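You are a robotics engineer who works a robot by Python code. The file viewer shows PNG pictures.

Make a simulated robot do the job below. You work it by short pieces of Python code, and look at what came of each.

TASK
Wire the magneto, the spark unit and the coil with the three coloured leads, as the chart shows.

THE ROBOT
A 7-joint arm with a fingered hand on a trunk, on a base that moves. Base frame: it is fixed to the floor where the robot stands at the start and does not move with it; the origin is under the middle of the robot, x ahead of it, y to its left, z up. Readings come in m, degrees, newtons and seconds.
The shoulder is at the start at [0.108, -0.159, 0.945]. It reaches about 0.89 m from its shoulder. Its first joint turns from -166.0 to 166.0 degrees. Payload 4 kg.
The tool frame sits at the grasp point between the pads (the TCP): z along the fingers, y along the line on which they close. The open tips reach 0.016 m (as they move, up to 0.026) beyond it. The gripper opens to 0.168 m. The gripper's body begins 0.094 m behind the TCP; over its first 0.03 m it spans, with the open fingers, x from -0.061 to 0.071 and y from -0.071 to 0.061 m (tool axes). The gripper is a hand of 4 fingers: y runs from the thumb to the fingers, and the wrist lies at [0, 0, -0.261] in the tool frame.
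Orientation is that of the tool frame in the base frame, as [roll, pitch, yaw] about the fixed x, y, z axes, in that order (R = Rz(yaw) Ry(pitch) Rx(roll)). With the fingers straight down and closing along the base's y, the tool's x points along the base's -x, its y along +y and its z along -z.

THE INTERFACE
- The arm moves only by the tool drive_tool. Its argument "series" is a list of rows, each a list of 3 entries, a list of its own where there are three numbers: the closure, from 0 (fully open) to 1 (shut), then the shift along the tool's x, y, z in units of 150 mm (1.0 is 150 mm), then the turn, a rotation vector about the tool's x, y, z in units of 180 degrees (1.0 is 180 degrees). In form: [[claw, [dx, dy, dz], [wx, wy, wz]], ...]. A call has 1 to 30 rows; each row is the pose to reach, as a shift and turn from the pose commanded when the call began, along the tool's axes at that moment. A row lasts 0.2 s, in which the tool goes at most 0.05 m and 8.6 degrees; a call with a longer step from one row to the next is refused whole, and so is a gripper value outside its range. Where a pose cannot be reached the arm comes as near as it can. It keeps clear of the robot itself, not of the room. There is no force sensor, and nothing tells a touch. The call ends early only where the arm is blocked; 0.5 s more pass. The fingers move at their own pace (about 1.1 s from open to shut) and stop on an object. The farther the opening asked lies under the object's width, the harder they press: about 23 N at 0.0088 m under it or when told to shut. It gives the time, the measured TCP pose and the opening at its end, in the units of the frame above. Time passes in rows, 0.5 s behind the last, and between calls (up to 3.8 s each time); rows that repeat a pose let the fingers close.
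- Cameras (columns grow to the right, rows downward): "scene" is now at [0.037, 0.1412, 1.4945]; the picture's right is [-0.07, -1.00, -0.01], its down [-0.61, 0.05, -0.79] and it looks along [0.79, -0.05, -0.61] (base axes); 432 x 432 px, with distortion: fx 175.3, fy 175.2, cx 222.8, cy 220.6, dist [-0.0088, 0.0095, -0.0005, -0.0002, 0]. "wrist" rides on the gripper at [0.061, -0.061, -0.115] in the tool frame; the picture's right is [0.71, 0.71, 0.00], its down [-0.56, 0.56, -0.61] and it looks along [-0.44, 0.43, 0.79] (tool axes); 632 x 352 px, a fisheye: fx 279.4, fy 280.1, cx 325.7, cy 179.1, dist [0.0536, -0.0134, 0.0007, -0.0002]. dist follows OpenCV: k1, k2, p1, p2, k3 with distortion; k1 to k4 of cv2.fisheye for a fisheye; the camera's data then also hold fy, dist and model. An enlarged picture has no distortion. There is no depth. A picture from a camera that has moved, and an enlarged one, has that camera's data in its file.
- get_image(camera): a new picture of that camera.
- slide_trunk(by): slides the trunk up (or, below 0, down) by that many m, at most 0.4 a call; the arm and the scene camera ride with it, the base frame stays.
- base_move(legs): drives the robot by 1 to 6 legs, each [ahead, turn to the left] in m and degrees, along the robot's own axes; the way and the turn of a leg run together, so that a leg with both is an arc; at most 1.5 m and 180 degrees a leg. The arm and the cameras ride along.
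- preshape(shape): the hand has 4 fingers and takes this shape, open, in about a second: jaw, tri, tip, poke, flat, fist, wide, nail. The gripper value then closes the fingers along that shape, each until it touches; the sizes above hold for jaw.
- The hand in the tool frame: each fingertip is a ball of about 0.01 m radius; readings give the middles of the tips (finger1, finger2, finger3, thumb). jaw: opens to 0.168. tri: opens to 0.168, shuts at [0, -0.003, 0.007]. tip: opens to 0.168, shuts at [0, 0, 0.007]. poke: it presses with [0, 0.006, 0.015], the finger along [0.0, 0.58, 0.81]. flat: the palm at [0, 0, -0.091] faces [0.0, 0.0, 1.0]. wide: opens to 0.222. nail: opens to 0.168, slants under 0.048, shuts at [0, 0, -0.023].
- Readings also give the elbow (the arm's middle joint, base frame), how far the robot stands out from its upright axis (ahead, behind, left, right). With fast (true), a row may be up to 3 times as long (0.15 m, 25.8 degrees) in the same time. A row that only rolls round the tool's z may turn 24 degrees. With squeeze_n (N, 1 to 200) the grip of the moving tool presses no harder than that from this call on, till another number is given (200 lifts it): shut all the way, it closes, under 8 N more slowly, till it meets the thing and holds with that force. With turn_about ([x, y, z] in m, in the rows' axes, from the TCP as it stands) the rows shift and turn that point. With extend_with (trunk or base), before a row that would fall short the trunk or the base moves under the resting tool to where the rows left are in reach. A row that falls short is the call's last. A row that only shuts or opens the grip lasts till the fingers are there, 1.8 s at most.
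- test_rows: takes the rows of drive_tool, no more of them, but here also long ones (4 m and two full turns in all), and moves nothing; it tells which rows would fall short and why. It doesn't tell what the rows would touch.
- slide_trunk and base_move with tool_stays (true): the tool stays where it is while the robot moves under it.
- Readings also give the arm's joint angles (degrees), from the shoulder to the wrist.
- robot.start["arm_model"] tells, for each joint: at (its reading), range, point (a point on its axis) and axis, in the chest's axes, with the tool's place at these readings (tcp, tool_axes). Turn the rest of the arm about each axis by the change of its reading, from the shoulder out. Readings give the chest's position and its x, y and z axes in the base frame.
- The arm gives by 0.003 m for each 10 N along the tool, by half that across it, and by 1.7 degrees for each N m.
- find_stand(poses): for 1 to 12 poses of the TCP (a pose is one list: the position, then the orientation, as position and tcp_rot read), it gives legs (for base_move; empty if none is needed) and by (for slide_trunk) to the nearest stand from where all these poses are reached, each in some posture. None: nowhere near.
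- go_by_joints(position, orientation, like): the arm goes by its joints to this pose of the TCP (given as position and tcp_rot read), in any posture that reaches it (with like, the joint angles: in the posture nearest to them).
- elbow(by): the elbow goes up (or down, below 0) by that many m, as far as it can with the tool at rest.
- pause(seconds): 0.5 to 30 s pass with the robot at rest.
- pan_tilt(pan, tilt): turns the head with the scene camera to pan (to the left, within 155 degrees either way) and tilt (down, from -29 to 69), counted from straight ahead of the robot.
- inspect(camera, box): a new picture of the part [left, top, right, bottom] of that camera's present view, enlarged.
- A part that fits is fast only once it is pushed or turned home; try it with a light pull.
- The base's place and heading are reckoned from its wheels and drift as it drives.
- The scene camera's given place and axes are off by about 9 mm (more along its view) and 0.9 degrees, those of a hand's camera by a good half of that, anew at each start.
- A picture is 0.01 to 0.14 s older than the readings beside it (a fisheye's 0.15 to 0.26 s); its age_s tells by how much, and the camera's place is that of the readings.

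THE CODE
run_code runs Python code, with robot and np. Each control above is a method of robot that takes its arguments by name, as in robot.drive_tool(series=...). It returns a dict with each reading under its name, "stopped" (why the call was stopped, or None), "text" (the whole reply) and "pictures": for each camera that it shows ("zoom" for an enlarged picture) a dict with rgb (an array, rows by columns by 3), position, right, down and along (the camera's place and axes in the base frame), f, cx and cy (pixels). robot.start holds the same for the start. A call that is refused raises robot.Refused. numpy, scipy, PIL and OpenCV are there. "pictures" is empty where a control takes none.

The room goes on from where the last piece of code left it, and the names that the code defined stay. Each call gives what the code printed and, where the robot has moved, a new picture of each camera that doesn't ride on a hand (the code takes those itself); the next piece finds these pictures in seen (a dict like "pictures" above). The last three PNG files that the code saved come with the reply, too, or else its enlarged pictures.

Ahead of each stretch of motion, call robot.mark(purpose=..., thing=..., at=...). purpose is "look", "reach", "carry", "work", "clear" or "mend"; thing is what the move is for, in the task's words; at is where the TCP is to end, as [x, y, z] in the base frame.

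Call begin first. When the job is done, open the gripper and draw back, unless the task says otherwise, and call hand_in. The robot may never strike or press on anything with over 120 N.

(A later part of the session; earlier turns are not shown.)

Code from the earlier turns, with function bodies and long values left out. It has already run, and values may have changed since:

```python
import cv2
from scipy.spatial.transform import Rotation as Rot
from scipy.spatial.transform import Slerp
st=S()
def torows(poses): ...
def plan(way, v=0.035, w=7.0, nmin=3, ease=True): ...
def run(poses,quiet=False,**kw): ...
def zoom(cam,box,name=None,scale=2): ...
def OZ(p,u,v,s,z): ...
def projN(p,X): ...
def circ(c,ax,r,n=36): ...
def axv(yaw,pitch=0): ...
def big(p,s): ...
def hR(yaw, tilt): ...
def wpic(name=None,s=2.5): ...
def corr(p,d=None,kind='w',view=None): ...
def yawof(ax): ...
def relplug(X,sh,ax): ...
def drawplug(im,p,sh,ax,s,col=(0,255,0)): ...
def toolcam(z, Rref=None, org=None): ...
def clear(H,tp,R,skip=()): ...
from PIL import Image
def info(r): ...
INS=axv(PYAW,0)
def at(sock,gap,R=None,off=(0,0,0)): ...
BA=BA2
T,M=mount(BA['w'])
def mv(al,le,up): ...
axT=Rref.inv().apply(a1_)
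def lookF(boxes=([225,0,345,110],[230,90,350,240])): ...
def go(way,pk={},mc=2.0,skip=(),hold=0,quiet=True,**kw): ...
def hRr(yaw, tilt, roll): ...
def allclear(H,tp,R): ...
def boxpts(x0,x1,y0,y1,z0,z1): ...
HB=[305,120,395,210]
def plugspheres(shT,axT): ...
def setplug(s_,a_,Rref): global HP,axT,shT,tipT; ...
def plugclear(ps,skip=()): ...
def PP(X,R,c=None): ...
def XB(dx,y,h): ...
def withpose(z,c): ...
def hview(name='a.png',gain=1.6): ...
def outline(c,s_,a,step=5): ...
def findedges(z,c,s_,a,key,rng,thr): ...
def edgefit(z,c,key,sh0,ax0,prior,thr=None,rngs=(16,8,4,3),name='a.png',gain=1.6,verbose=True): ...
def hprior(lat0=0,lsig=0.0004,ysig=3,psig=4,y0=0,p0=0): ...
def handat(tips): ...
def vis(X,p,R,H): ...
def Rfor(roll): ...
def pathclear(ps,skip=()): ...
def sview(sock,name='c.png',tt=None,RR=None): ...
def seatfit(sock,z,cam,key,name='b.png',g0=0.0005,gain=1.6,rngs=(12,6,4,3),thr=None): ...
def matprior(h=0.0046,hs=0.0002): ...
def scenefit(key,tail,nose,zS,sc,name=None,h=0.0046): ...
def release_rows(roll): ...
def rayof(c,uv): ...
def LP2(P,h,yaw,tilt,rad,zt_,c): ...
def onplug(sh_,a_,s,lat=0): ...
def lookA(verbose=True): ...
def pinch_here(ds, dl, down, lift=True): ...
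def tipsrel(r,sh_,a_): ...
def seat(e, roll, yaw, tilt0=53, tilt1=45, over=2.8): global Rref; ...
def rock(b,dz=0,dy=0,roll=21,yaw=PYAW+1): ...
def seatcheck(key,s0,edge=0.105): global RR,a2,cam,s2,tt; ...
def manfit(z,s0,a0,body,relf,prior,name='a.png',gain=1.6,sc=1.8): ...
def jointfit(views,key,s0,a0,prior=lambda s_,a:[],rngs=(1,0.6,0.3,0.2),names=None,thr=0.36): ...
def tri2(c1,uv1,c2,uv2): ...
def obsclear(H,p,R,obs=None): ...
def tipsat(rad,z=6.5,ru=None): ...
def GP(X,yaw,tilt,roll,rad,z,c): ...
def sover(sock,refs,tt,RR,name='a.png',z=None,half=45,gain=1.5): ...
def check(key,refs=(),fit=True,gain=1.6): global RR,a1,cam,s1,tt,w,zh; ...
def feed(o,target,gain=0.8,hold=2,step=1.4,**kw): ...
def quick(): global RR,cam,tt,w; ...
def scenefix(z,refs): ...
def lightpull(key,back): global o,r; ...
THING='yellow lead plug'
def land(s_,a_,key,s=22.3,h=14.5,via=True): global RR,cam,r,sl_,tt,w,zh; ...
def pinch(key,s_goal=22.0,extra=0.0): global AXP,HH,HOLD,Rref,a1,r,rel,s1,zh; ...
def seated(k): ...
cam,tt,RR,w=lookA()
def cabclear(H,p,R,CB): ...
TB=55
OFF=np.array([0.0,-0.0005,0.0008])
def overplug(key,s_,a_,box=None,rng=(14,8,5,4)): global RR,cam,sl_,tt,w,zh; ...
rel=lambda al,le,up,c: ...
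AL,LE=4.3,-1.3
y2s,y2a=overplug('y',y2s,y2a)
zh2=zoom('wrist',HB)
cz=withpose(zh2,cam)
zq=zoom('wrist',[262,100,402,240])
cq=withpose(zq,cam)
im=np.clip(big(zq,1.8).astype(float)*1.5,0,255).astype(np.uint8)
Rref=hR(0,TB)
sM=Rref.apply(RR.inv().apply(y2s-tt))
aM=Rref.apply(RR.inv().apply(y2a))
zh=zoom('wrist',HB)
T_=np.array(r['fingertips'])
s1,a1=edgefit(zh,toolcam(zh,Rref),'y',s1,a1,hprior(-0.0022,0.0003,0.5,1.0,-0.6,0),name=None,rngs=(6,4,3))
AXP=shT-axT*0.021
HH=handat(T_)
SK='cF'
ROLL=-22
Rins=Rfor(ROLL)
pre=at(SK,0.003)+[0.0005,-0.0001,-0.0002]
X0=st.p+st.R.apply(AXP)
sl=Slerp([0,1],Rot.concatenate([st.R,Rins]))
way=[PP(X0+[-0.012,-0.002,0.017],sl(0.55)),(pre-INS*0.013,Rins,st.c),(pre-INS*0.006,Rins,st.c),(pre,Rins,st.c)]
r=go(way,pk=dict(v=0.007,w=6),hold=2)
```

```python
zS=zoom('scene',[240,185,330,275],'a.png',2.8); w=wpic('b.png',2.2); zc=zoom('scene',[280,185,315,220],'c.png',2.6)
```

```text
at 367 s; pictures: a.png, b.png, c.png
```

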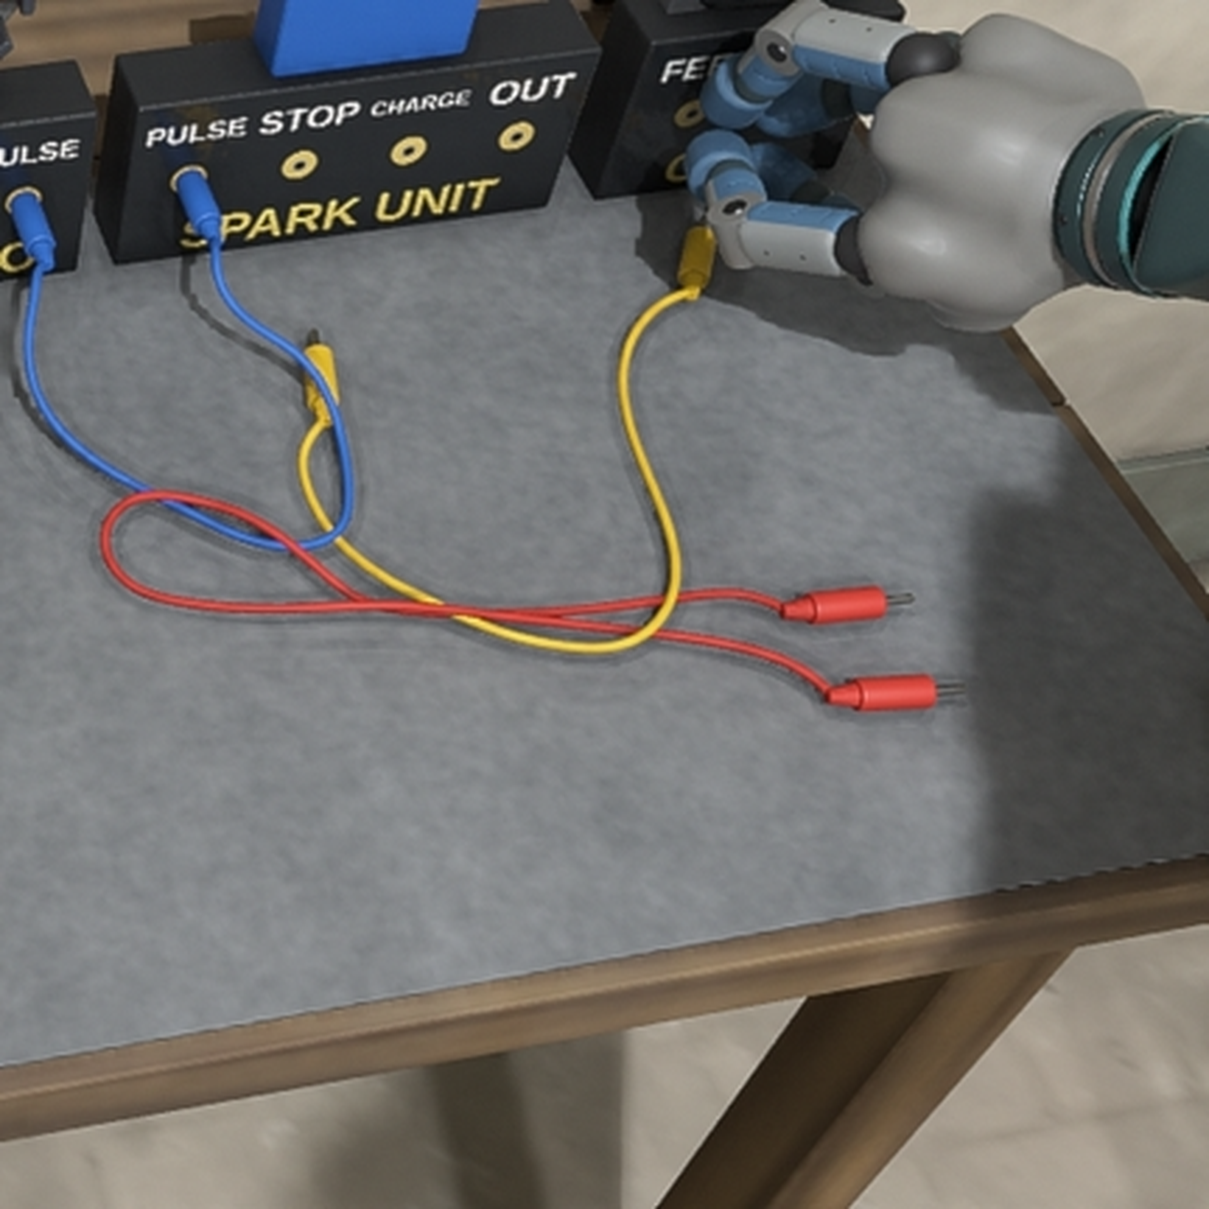

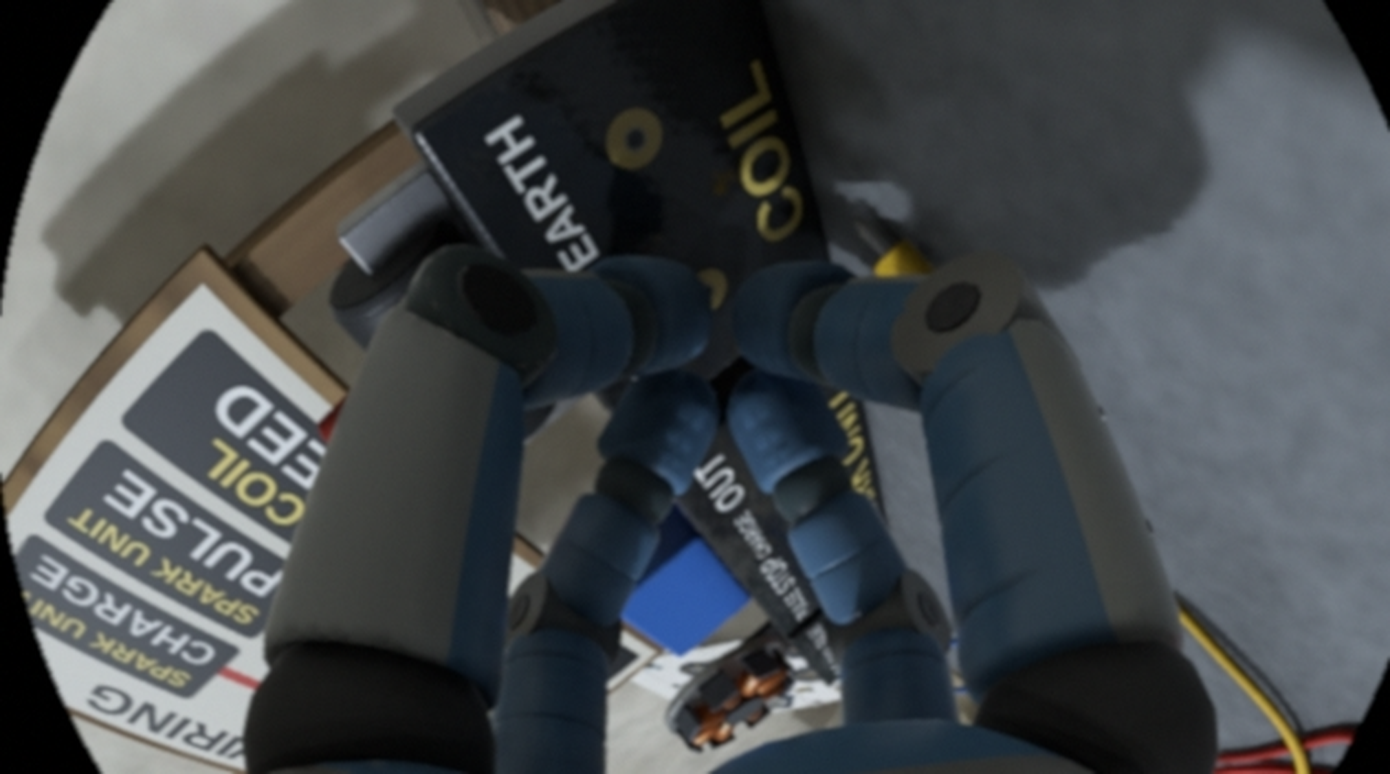

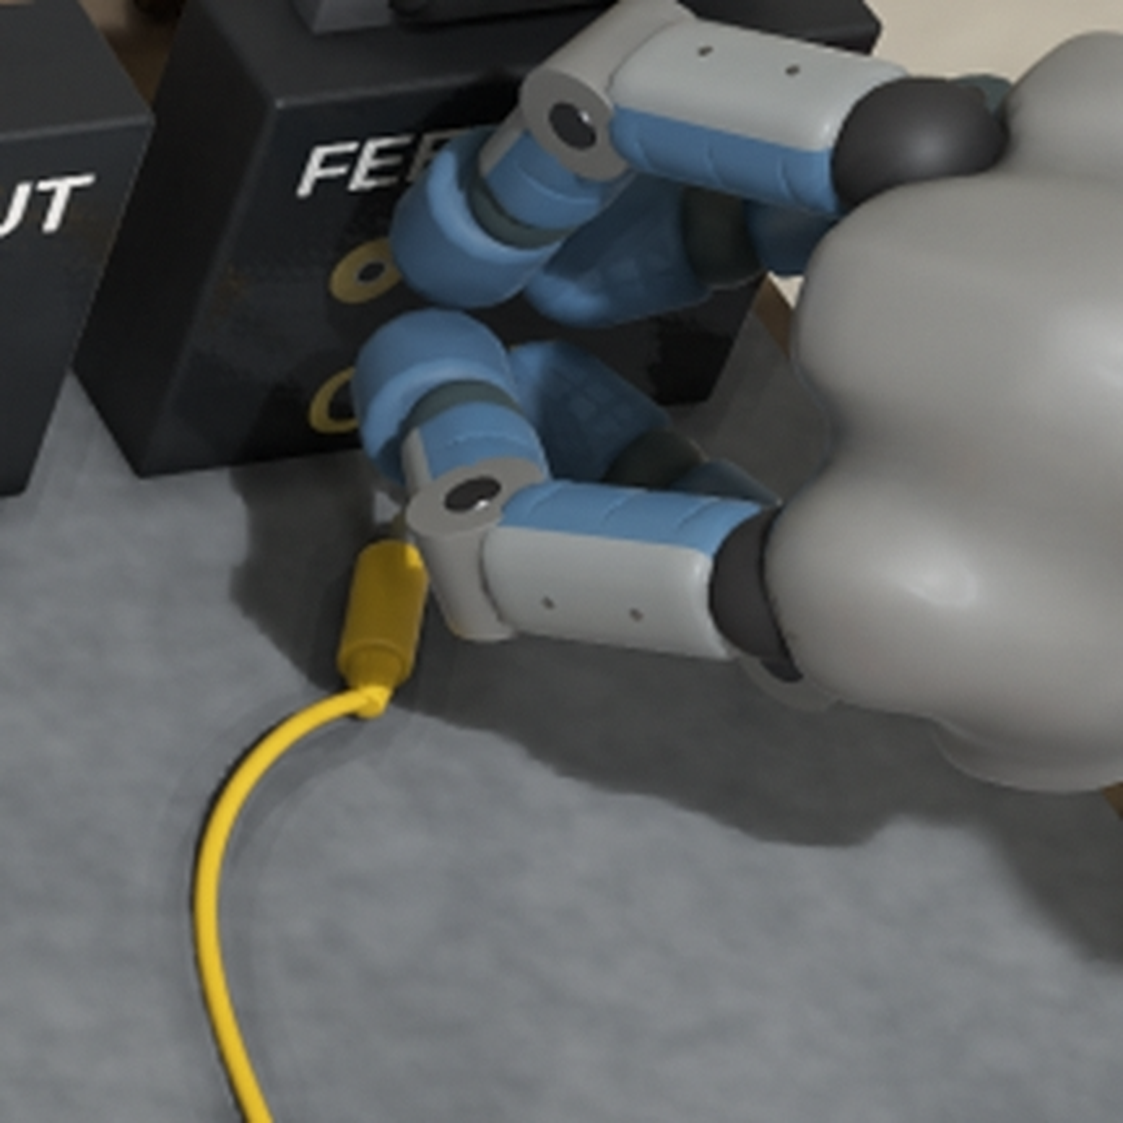

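```python
y2s,y2a,zy=scenefit('y',(366,712),(392,545),zc,2.6,name='a.png',h=0.006)
c_=corr(zc,kind='s',view='s8'); CB=np.array([OZ(c_,u,v,2.6,BA['zt']+0.002) for u,v in [(350,702),(315,716),(285,738),(255,765),(228,805),(212,850),(206,900),(209,960),(225,1030),(258,1120)]])
YW=yawof(y2a); print(YW)
for tb in (46,50,53):
    p,R,_=LP2(onplug(y2s,y2a,21),10.3,YW,tb,23,6.5,0); H=handat(tipsat(23)); print(tb,allclear(H,p+OFF,R),cabclear(H,p+OFF,R,CB),robot.test_rows(series=torows([(p,R,0.85)]))['text'][:200])
```

```text
sh [1021.76  -77.91  809.21] yaw,pitch [-32.8  -0. ] sd [0.21 0.19 0.2  0.23 0.25] n 31 rms 0.085 tip [1033.02  -85.18  809.2 ] s23 [1002.43  -65.44  809.22]
-32.82967025779308
46 {'table': np.float64(-0.2), 'sp': np.float64(15.1), 'coilbox': np.float64(13.2)} 6.5 every row is in reach
fingertips at the last pose, as now bent (base frame): [[1.001, -0.078, 0.817], [1.012, -0.061, 0.817], [1.025, -0.068, 0.832], [1.013, -0.087, 0.833]]
50 {'table': np.float64(-0.2), 'sp': np.float64(19.1), 'coilbox': np.float64(14.6)} 6.1 every row is in reach
fingertips at the last pose, as now bent (base frame): [[1.0, -0.078, 0.817], [1.012, -0.061, 0.818], [1.023, -0.067, 0.833], [1.012, -0.086, 0.834]]
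53 {'table': np.float64(-0.2), 'coilbox': np.float64(15.7)} 5.7 every row is in reach
fingertips at the last pose, as now bent (base frame): [[1.0, -0.078, 0.817], [1.012, -0.061, 0.818], [1.022, -0.067, 0.834], [1.011, -0.085, 0.835]]
at 367 s; pictures: scene, a.png
```

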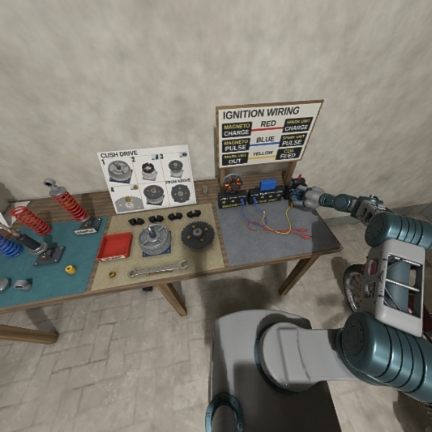

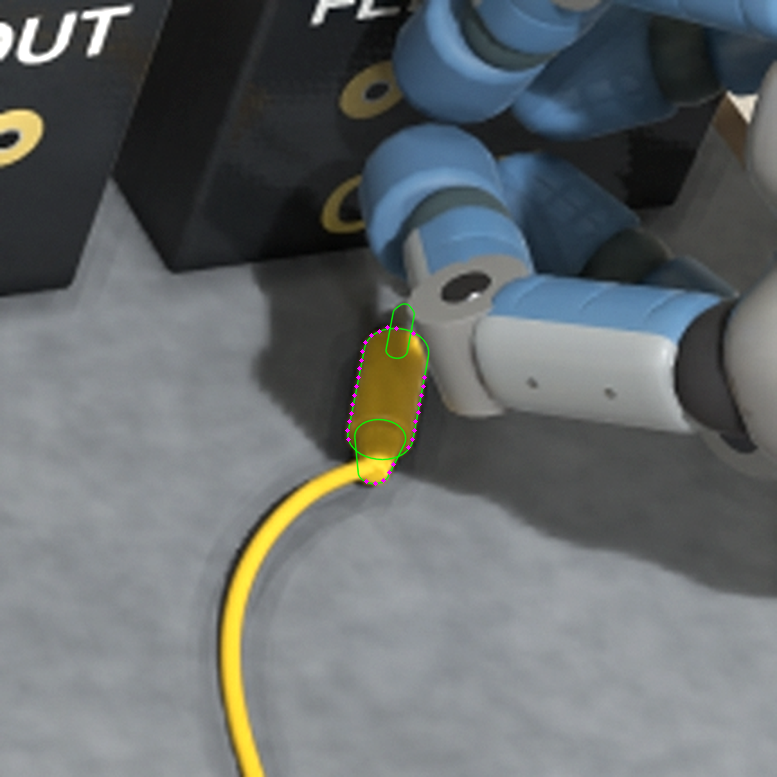

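```python
YW=-32.6; TB=50; OFF=np.array([-0.0003,-0.0003,0.0005]); HOLD=None; OBS={}
hov=LP2(onplug(y2s,y2a,22),14.5,YW,TB,23.3,6.7,0.835); X0=st.p.copy()
way=[(X0+mv(-10,2,-3),hRr(-6,54,-17),0.89),(LP2(onplug(y2s,y2a,23),27,YW,TB,23.3,6.7,0.835)[0],hRr(-28,50.5,-3),0.835),hov]
ps=plan(way,v=0.009,w=6.5); print([min(allclear(handat(tipsat(max(15,10+84*(1-c)))),p,R).items(),key=lambda a:a[1]) for p,R,c in ps])
assert robot.test_rows(series=torows(ps))['text'].startswith('every')
robot.mark(purpose='mend',thing=THING,at=list(LP2(onplug(y2s,y2a,21.5),9.3,YW,TB,18.3,5.5,0)[0]))
r=run(ps+[ps[-1]]*2,quiet=True,squeeze_n=200); info(r)
y2s,y2a=overplug('y',y2s,y2a); print(relplug(tt+RR.apply([0.0116,0.0116,0.007]),y2s,y2a))
```

```text
[('coilbox', np.float64(14.2)), ('coilbox', np.float64(18.9)), ('coilbox', np.float64(19.3)), ('coilbox', np.float64(19.1)), ('coilbox', np.float64(18.3)), ('coilbox', np.float64(17.1)), ('table', np.float64(12.4)), ('table', np.float64(6.4)), ('table', np.float64(3.3))]
369.2 err [-1.4 -2.3  0.4] rot [ 0.1 -0.1  0.1] w 0.0281 h [14.6 14.6 39.3 39.5] [[23.4, 0.2, 6.1], [0.0, 23.6, 6.2], [-22.7, 0.0, 6.8], [-0.3, -23.3, 7.1]]
n 31 rings 4 y -0.139 0.074 shift [0.24 0.25 0.69] sd [0.22 0.28 0.32] rot [0.15 0.2  0.11] rms 0.48
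true-cmd [-1.27 -1.53  0.4 ] [0.16 0.12 0.09]
sh [1022.03  -78.23  809.09] yaw,pitch [-32.7   0.1] sd [0.24 0.09 0.17 0.3  0.27] n 60 rms 0.057 tip [1033.31  -85.47  809.11] s23 [1002.67  -65.82  809.07]
mid (s,left,up) [23.2 -1.2  8.7] ball h [np.float64(14.6), np.float64(14.6)] hand yaw -32.6 {'table': np.float64(4.1), 'coilbox': np.float64(16.4)}
[22.3292 -1.363   8.3754]
at 369 s; pictures: scene, a.png, b.png
```

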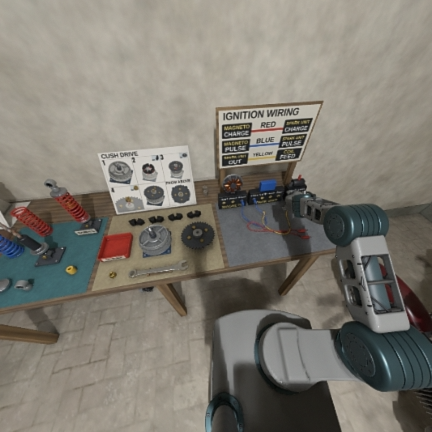

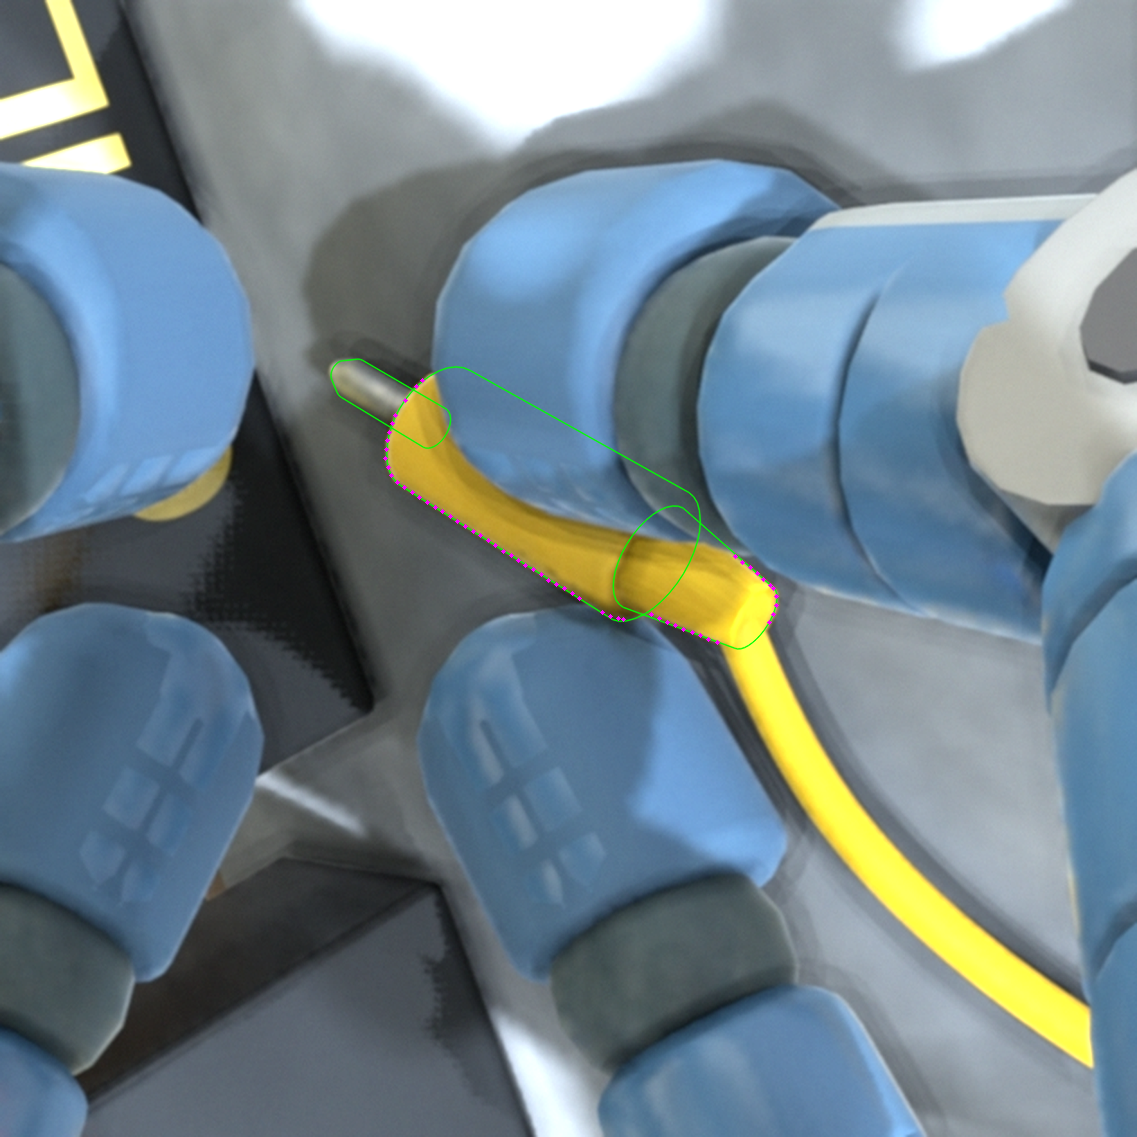

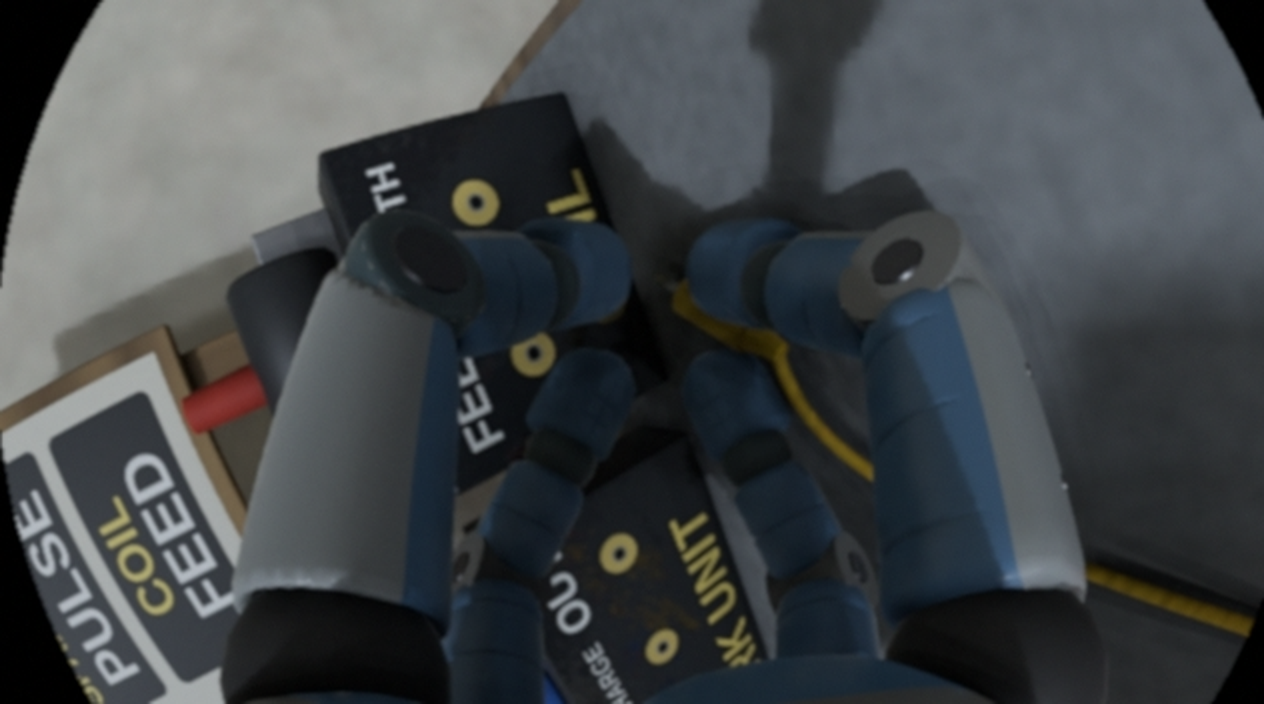

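```python
def pinch2(key,s_,a_,s_goal=21.0,lat=1.5):
    global r,s1,a1,Rref,zh,AXP,HH,HOLD,rel,T_,sM,aM
    q=relplug(tt+RR.apply([0.0116,0.0116,0.007]),s_,a_)
    p0=st.p.copy(); R0=st.R; a0=axv(YW,0); al=q[0]+0.4-s_goal; le=-q[1]+lat; D=q[2]+3.2
    rel=lambda al,le,up,c:(p0+(a0*al+np.cross([0,0,1],a0)*le+np.array([0,0,up]))*1e-3,R0,c)
    r=run([rel(al*0.7,le*0.75,-(D-9),0.835),rel(al,le,-(D-6),0.84),rel(al,le,-(D-3.5),0.858),rel(al,le,-(D-2),0.858)],quiet=True,squeeze_n=200); info(r)
    r=run([rel(al,le,-(D-0.7),0.89),rel(al,le,-D,0.918)],quiet=True,squeeze_n=4); info(r)
    Rref=hR(0,TB); sM,aM=np.array([17.5,-2.2,-17.0])*1e-3,axv(-0.5,0)
    try:
        s_,a_=overplug(key,s_,a_); sM=Rref.apply(RR.inv().apply(s_-tt)); aM=Rref.apply(RR.inv().apply(a_)); print('on mat',sM*1e3,yawof(aM))
    except Exception as e: print('no mat fit',e)
    robot.mark(purpose='carry',thing=THING,at=list(rel(al,le,13.5-D,0)[0]))
    r=run([rel(al,le,u-D,0.918) for u in (1.7,3.9,6.7,10.3,13.5,13.5)],quiet=True); info(r)
    zh=zoom('wrist',HB); T_=np.array(r['fingertips']); print((Rref.apply(T_)*1e3).round(1))
    try:
        s1,a1=edgefit(zh,toolcam(zh,Rref),key,sM,aM,hprior((sM-aM*0.023)[1],0.0006,1,1.5,yawof(aM),0),name='b.png',rngs=(24,12,6,4,3),gain=1.2)
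        setplug(s1,a1,Rref); AXP=shT-axT*0.021; HH=handat(T_); HOLD=np.vstack([HH,HP])
    except Exception as e: print('no fit',e)
pinch2('y',y2s,y2a)
```

```text
370.5 err [-1.6 -1.4  1.7] rot [-0.  -0.1 -0. ] w 0.0237 h [ 9.2  9.  28.9 29.8] [[19.3, -0.5, 5.6], [0.0, 18.9, 5.8], [-17.5, 0.5, 5.2], [-0.3, -19.9, 6.5]]
375.9 err [-1.9 -0.3  2.8] rot [ 0.1 -0.1  0. ] w 0.0201 h [ 8.9  9.3 27.7 26.9] [[18.3, 0.2, 4.9], [-0.4, 16.8, 6.1], [-14.1, -0.5, 3.6], [0.9, -16.6, 5.7]]
n 26 rings 3 y -0.139 0.067 shift [0.38 1.08 0.02] sd [0.21 0.31 0.33] rot [0.01 0.12 0.01] rms 0.48
true-cmd [-1.   -0.28  2.78] [ 0.1  -0.03  0.02]
sh [1021.91  -77.11  809.12] yaw,pitch [-32.4   0. ] sd [0.27 0.09 0.17 0.35 0.28] n 51 rms 0.108 tip [1033.23  -84.28  809.12] s23 [1002.48  -64.81  809.1 ]
mid (s,left,up) [18.8  1.6  3.2] ball h [np.float64(8.9), np.float64(9.4)] hand yaw -32.7 {'table': np.float64(-1.4)}
on mat [ 15.117   -1.8749 -16.2026] 0.22817401115603161
379.7 err [-2.2 -2.  -1.5] rot [ 0.1 -0.1  0. ] w 0.0195 h [17.7 17.7 36.9 36.1] [[18.7, -0.4, 5.7], [0.3, 17.5, 6.2], [-14.1, -0.5, 3.6], [0.9, -16.6, 5.7]]
[[ -4.  -13.5 -13.6]
 [ -3.3  12.2 -13.6]
 [  9.4   9.6   5.6]
 [ 11.5 -12.4   4.8]]
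sh [ 15.21  -2.1  -16.84] yaw,pitch [-0.3  0. ] sd [0.39 0.31 0.29 0.5  0.52] n 101 rms 0.051 tip [ 28.61  -2.16 -16.84] s23 [ -7.79  -1.99 -16.85]
at 380 s; pictures: scene, a.png, b.png
```

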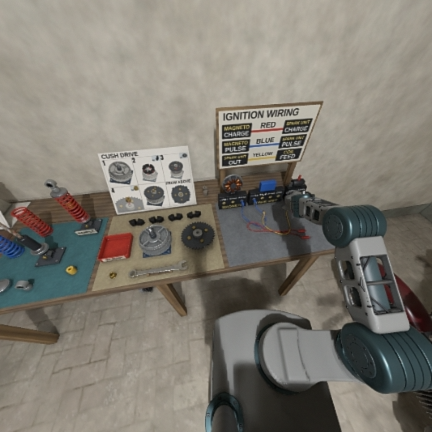

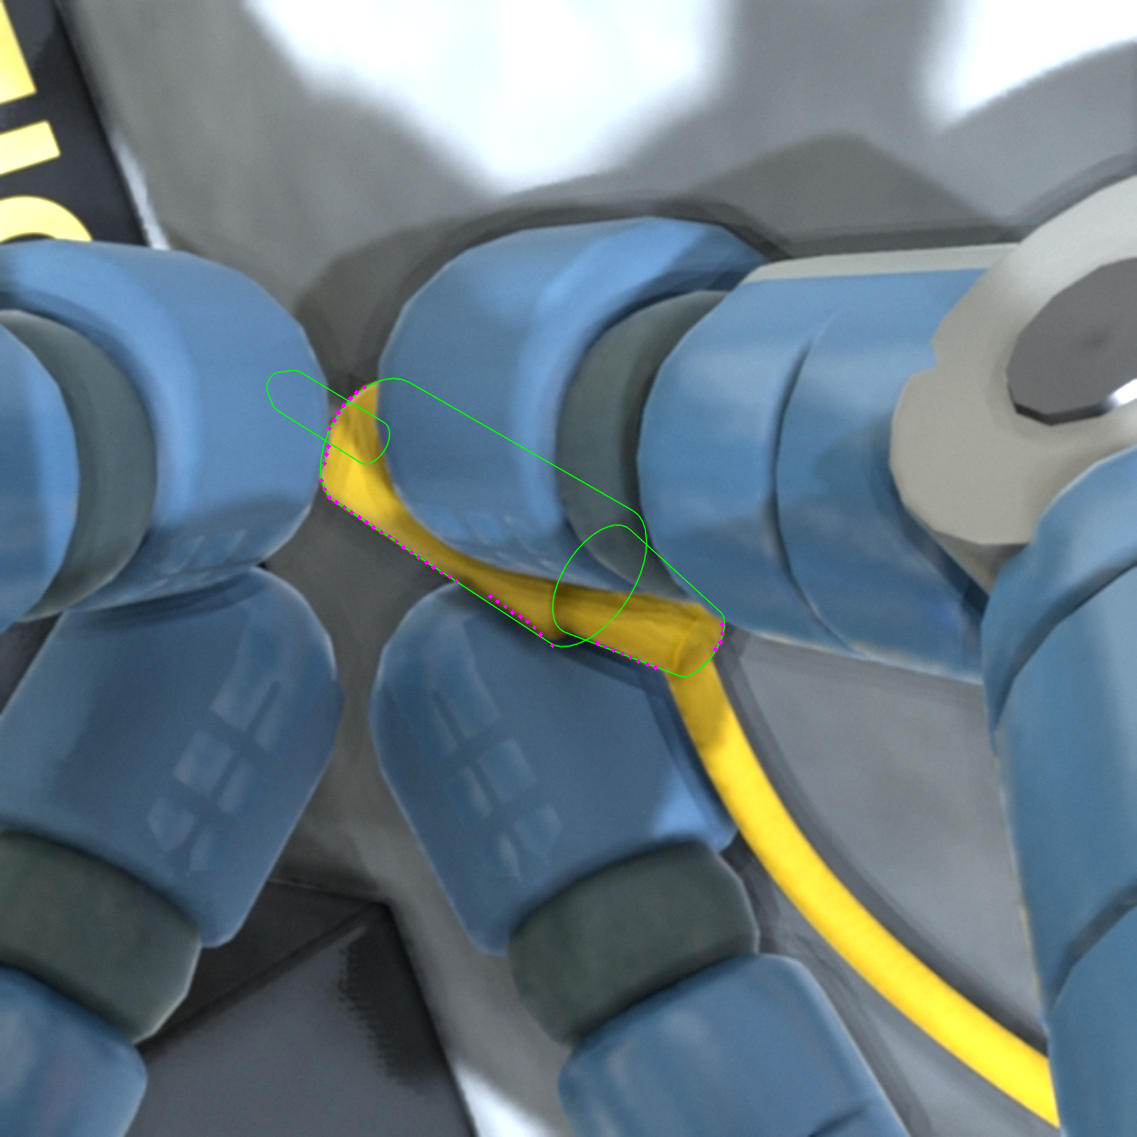

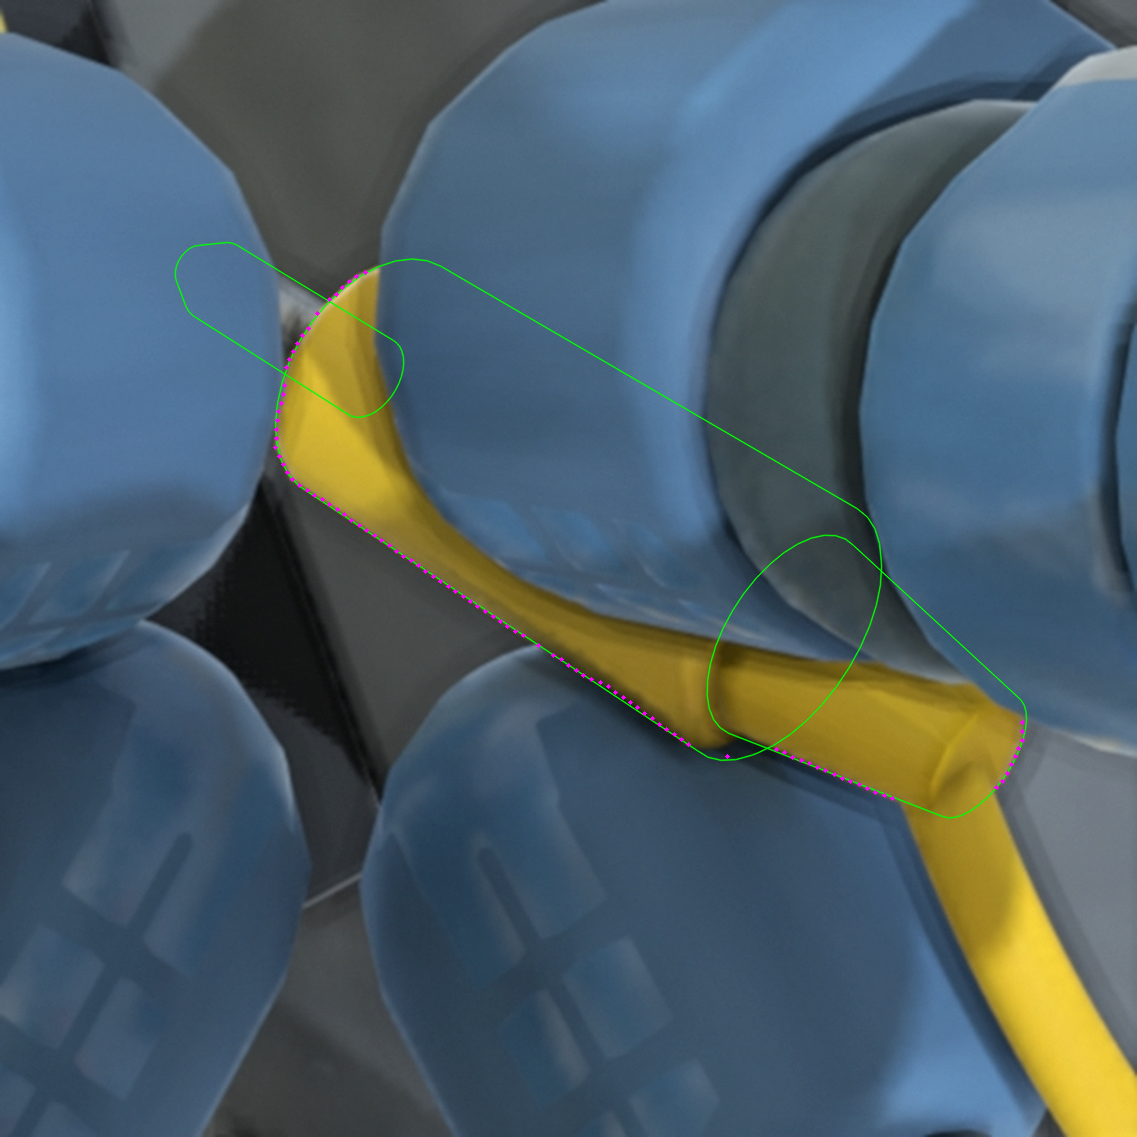

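```python
RB=Rfor(-23); X0=st.p+st.R.apply(AXP); sl=Slerp([0,1],Rot.concatenate([st.R,RB]))
hov=PP(XB(11.5,0.0286,133.7+5.9+7),RB)
way=[PP(X0+[-0.002,0.008,0.028],sl(0.2)),PP(XB(-48,-0.02,100),sl(0.65)),PP(XB(-34,0.012,143),sl(0.92)),PP(XB(-8,0.0265,150),RB),hov]
ps=plan(way,v=0.016); print(len(ps),pathclear(ps),[clear(HOLD,p,R) for p,R,c in ps][-8:])
p,R,_=PP(XB(11.5,0.0286,133.7+5.9),RB); print(allclear(HH,p,R)); print(robot.test_rows(series=torows(ps))['text'][:30])
```

```text
15 (np.float64(3.7), 'blue', 14) [(np.float64(27.0), 'sp'), (np.float64(35.1), 'blue'), (np.float64(24.6), 'blue'), (np.float64(16.2), 'blue'), (np.float64(11.5), 'blue'), (np.float64(9.6), 'blue'), (np.float64(5.0), 'blue'), (np.float64(3.7), 'blue')]
{'blue': np.float64(-0.7)}
every row is in reach
fingerti
at 382 s; pictures: scene
```

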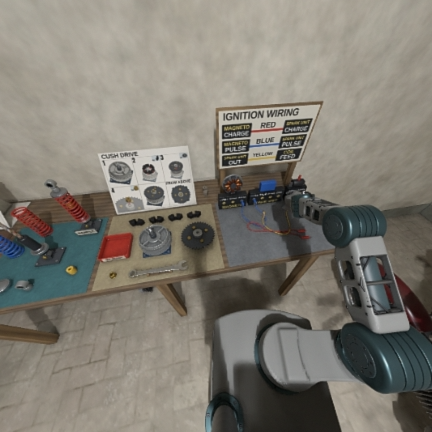

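```python
def inhand(key,name='b.png',gain=1.2,rngs=(12,6,4,3),lsig=0.0005):
    global zh,s1,a1,AXP
    zh=zoom('wrist',HB); s1,a1=edgefit(zh,toolcam(zh,Rref),key,s1,a1,hprior((s1-a1*0.023)[1],lsig,0.7,1.0,yawof(a1),np.degrees(np.arcsin(a1[2]))),name=name,rngs=rngs,gain=gain); setplug(s1,a1,Rref); AXP=shT-axT*0.021
z0_=s1[2]; inhand('y')
if abs(s1[2]-z0_)<0.0006:
    robot.mark(purpose='carry',thing=THING+', to regrip it deeper on the block edge',at=list(hov[0]))
    r=run(ps+[ps[-1]]*2,quiet=True); info(r); inhand('y')
    w=wpic('a.png',2.2); zS=zoom('scene',[250,170,290,210],'c.png',2.6)
```

```text
sh [ 15.24  -2.1  -16.84] yaw,pitch [-0.4  0.1] sd [0.32 0.26 0.25 0.4  0.43] n 102 rms 0.052 tip [ 28.64  -2.18 -16.83] s23 [ -7.76  -1.96 -16.87]
387.6 err [ 1.5 -0.1 -0.8] rot [-0.1  0.2 -0.4] w 0.0194 h [144.3 154.3 171.  161.7] [[18.7, -0.4, 5.7], [0.3, 17.5, 6.2], [-14.1, -0.5, 3.6], [0.9, -16.6, 5.7]]
sh [ 15.39  -2.06 -16.65] yaw,pitch [-0.1  1.2] sd [0.33 0.28 0.27 0.41 0.46] n 79 rms 0.049 tip [ 28.78  -2.07 -16.36] s23 [ -7.61  -2.03 -17.15]
at 389 s; pictures: scene, b.png, a.png, c.png
```

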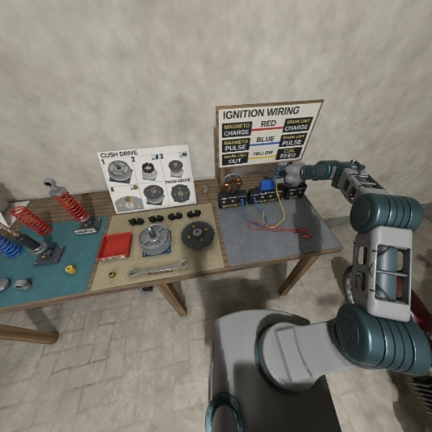

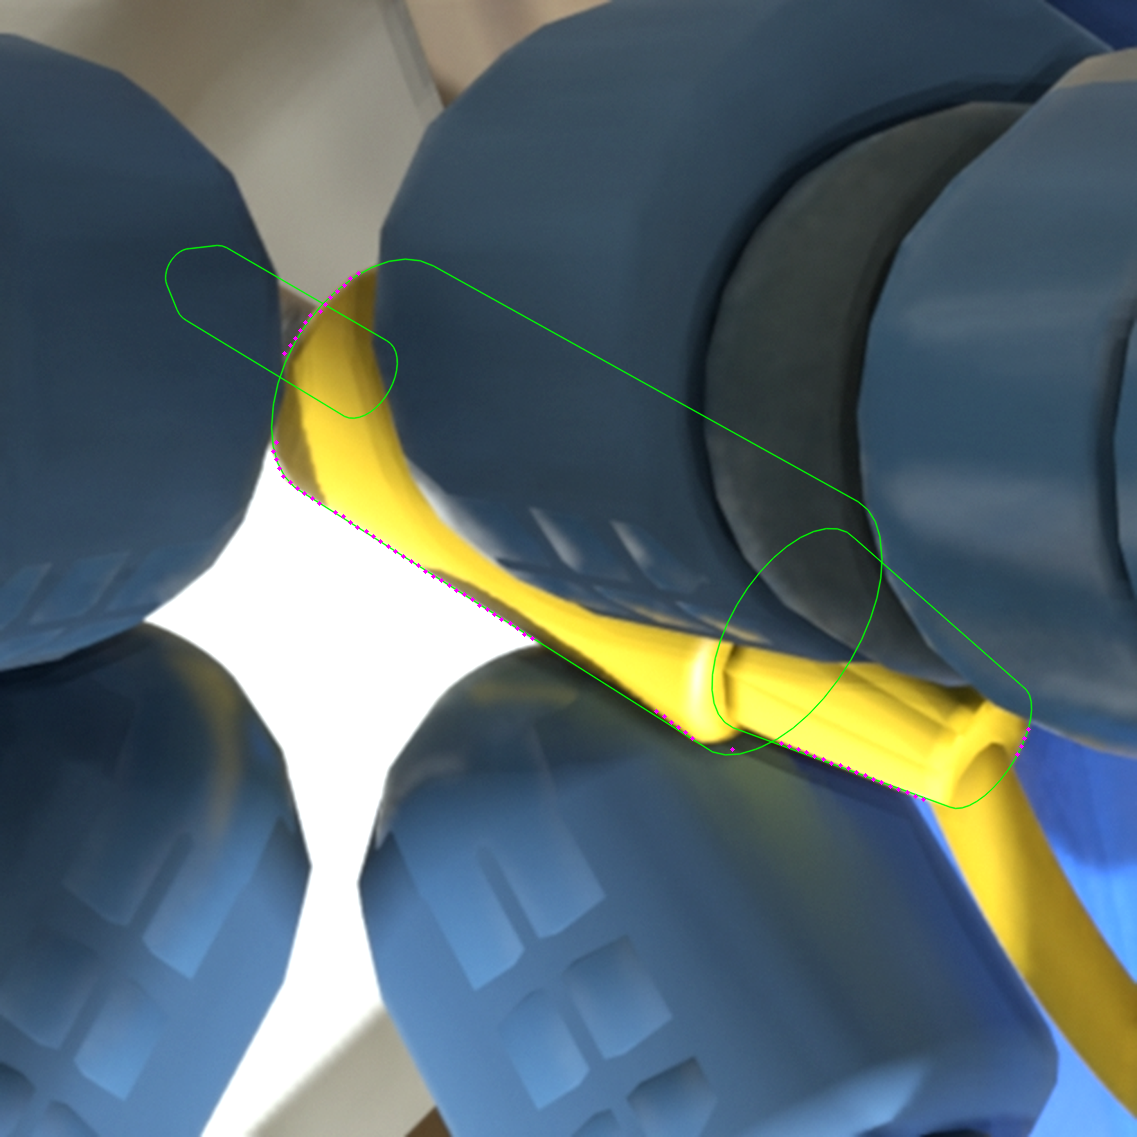

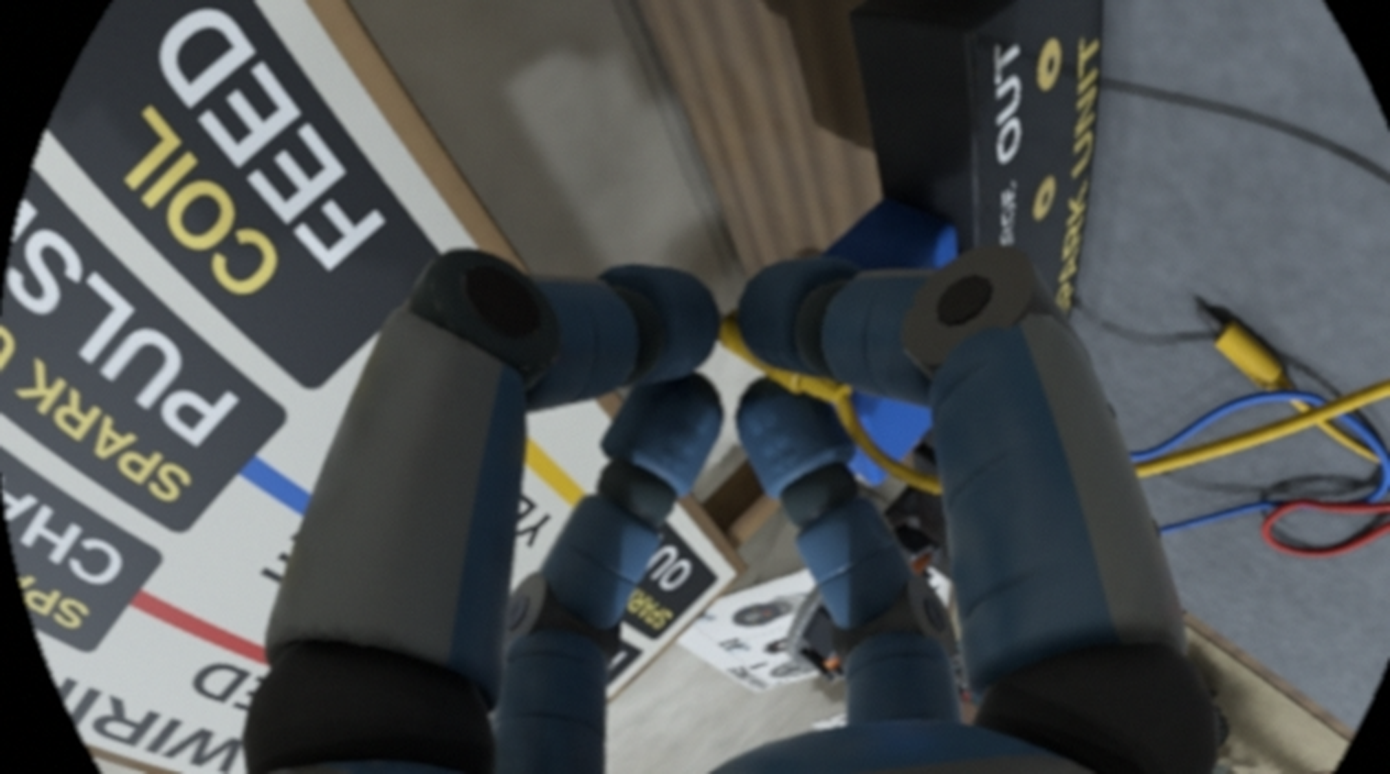

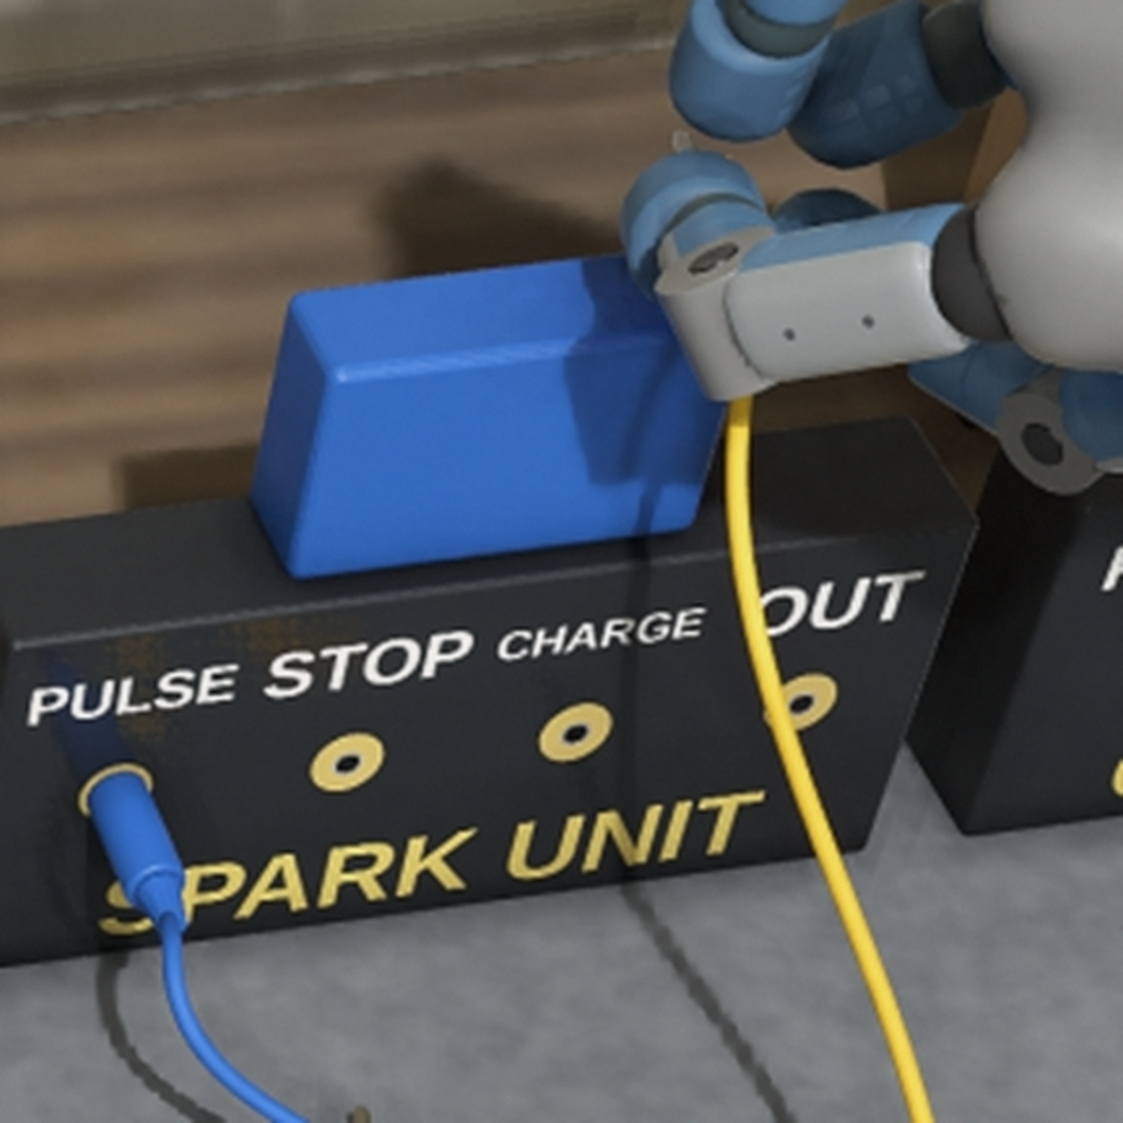

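```python
def drawbox(im,c,bb,s,col=(255,0,0)):
    V=np.array([[XB(x,y,h) for h in bb[4:6]] for x in bb[:2] for y in bb[2:4]]).reshape(-1,3)
    for i in range(8):
        for j in range(i):
            if bin(i^j).count('1')==1:
                uv=(projN(c,np.array([V[i],V[j]]))+.5)*s-.5; cv2.line(im,tuple((uv[0]*16).astype(int)),tuple((uv[1]*16).astype(int)),col,1,cv2.LINE_AA,4)
BLKB=[6,32,0.0268,0.105,85,133.7]; BLKR=([420,0,520,100],[430,60,510,150])
cam,tt,RR,w=lookF(BLKR); print('true-cmd',((tt-st.p)*1e3).round(2))
O=XB(0,0.0268,133.7); print('plug s21',((tt+RR.apply(AXP)-O)*1e3).round(1),RR.apply(axT).round(3),[((tt+RR.apply(t)-O)*1e3).round(1) for t in T_[:2]])
zq=zoom('wrist',[350,75,500,225]); cq=withpose(zq,cam); im=np.clip(big(zq,1.8).astype(float)*1.4,0,255).astype(np.uint8); drawbox(im,cq,BLKB,1.8); drawplug(im,cq,tt+RR.apply(shT),RR.apply(axT),1.8); Image.fromarray(im).save('a.png')
zq2=zoom('scene',[255,168,283,196]); cq2=scenefix(zq2,()); im=np.clip(big(zq2,2.6).astype(float)*1.2,0,255).astype(np.uint8); drawbox(im,cq2,BLKB,2.6); drawplug(im,cq2,tt+RR.apply(shT),RR.apply(axT),2.6); Image.fromarray(im).save('b.png')
```

```text
n 29 rings 2 y -0.016 0.113 shift [-0.26  0.34 -1.13] sd [0.31 0.21 0.38] rot [ 0.22  0.08 -0.05] rms 0.37
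true-cmd [ 0.42 -0.58 -0.73]
plug s21 [12.1  1.4 12. ] [ 0.999 -0.032  0.018] [array([ 13.5, -10.6,  10.7]), array([14.7, 13. , 20.7])]
at 394 s; pictures: a.png, b.png
```

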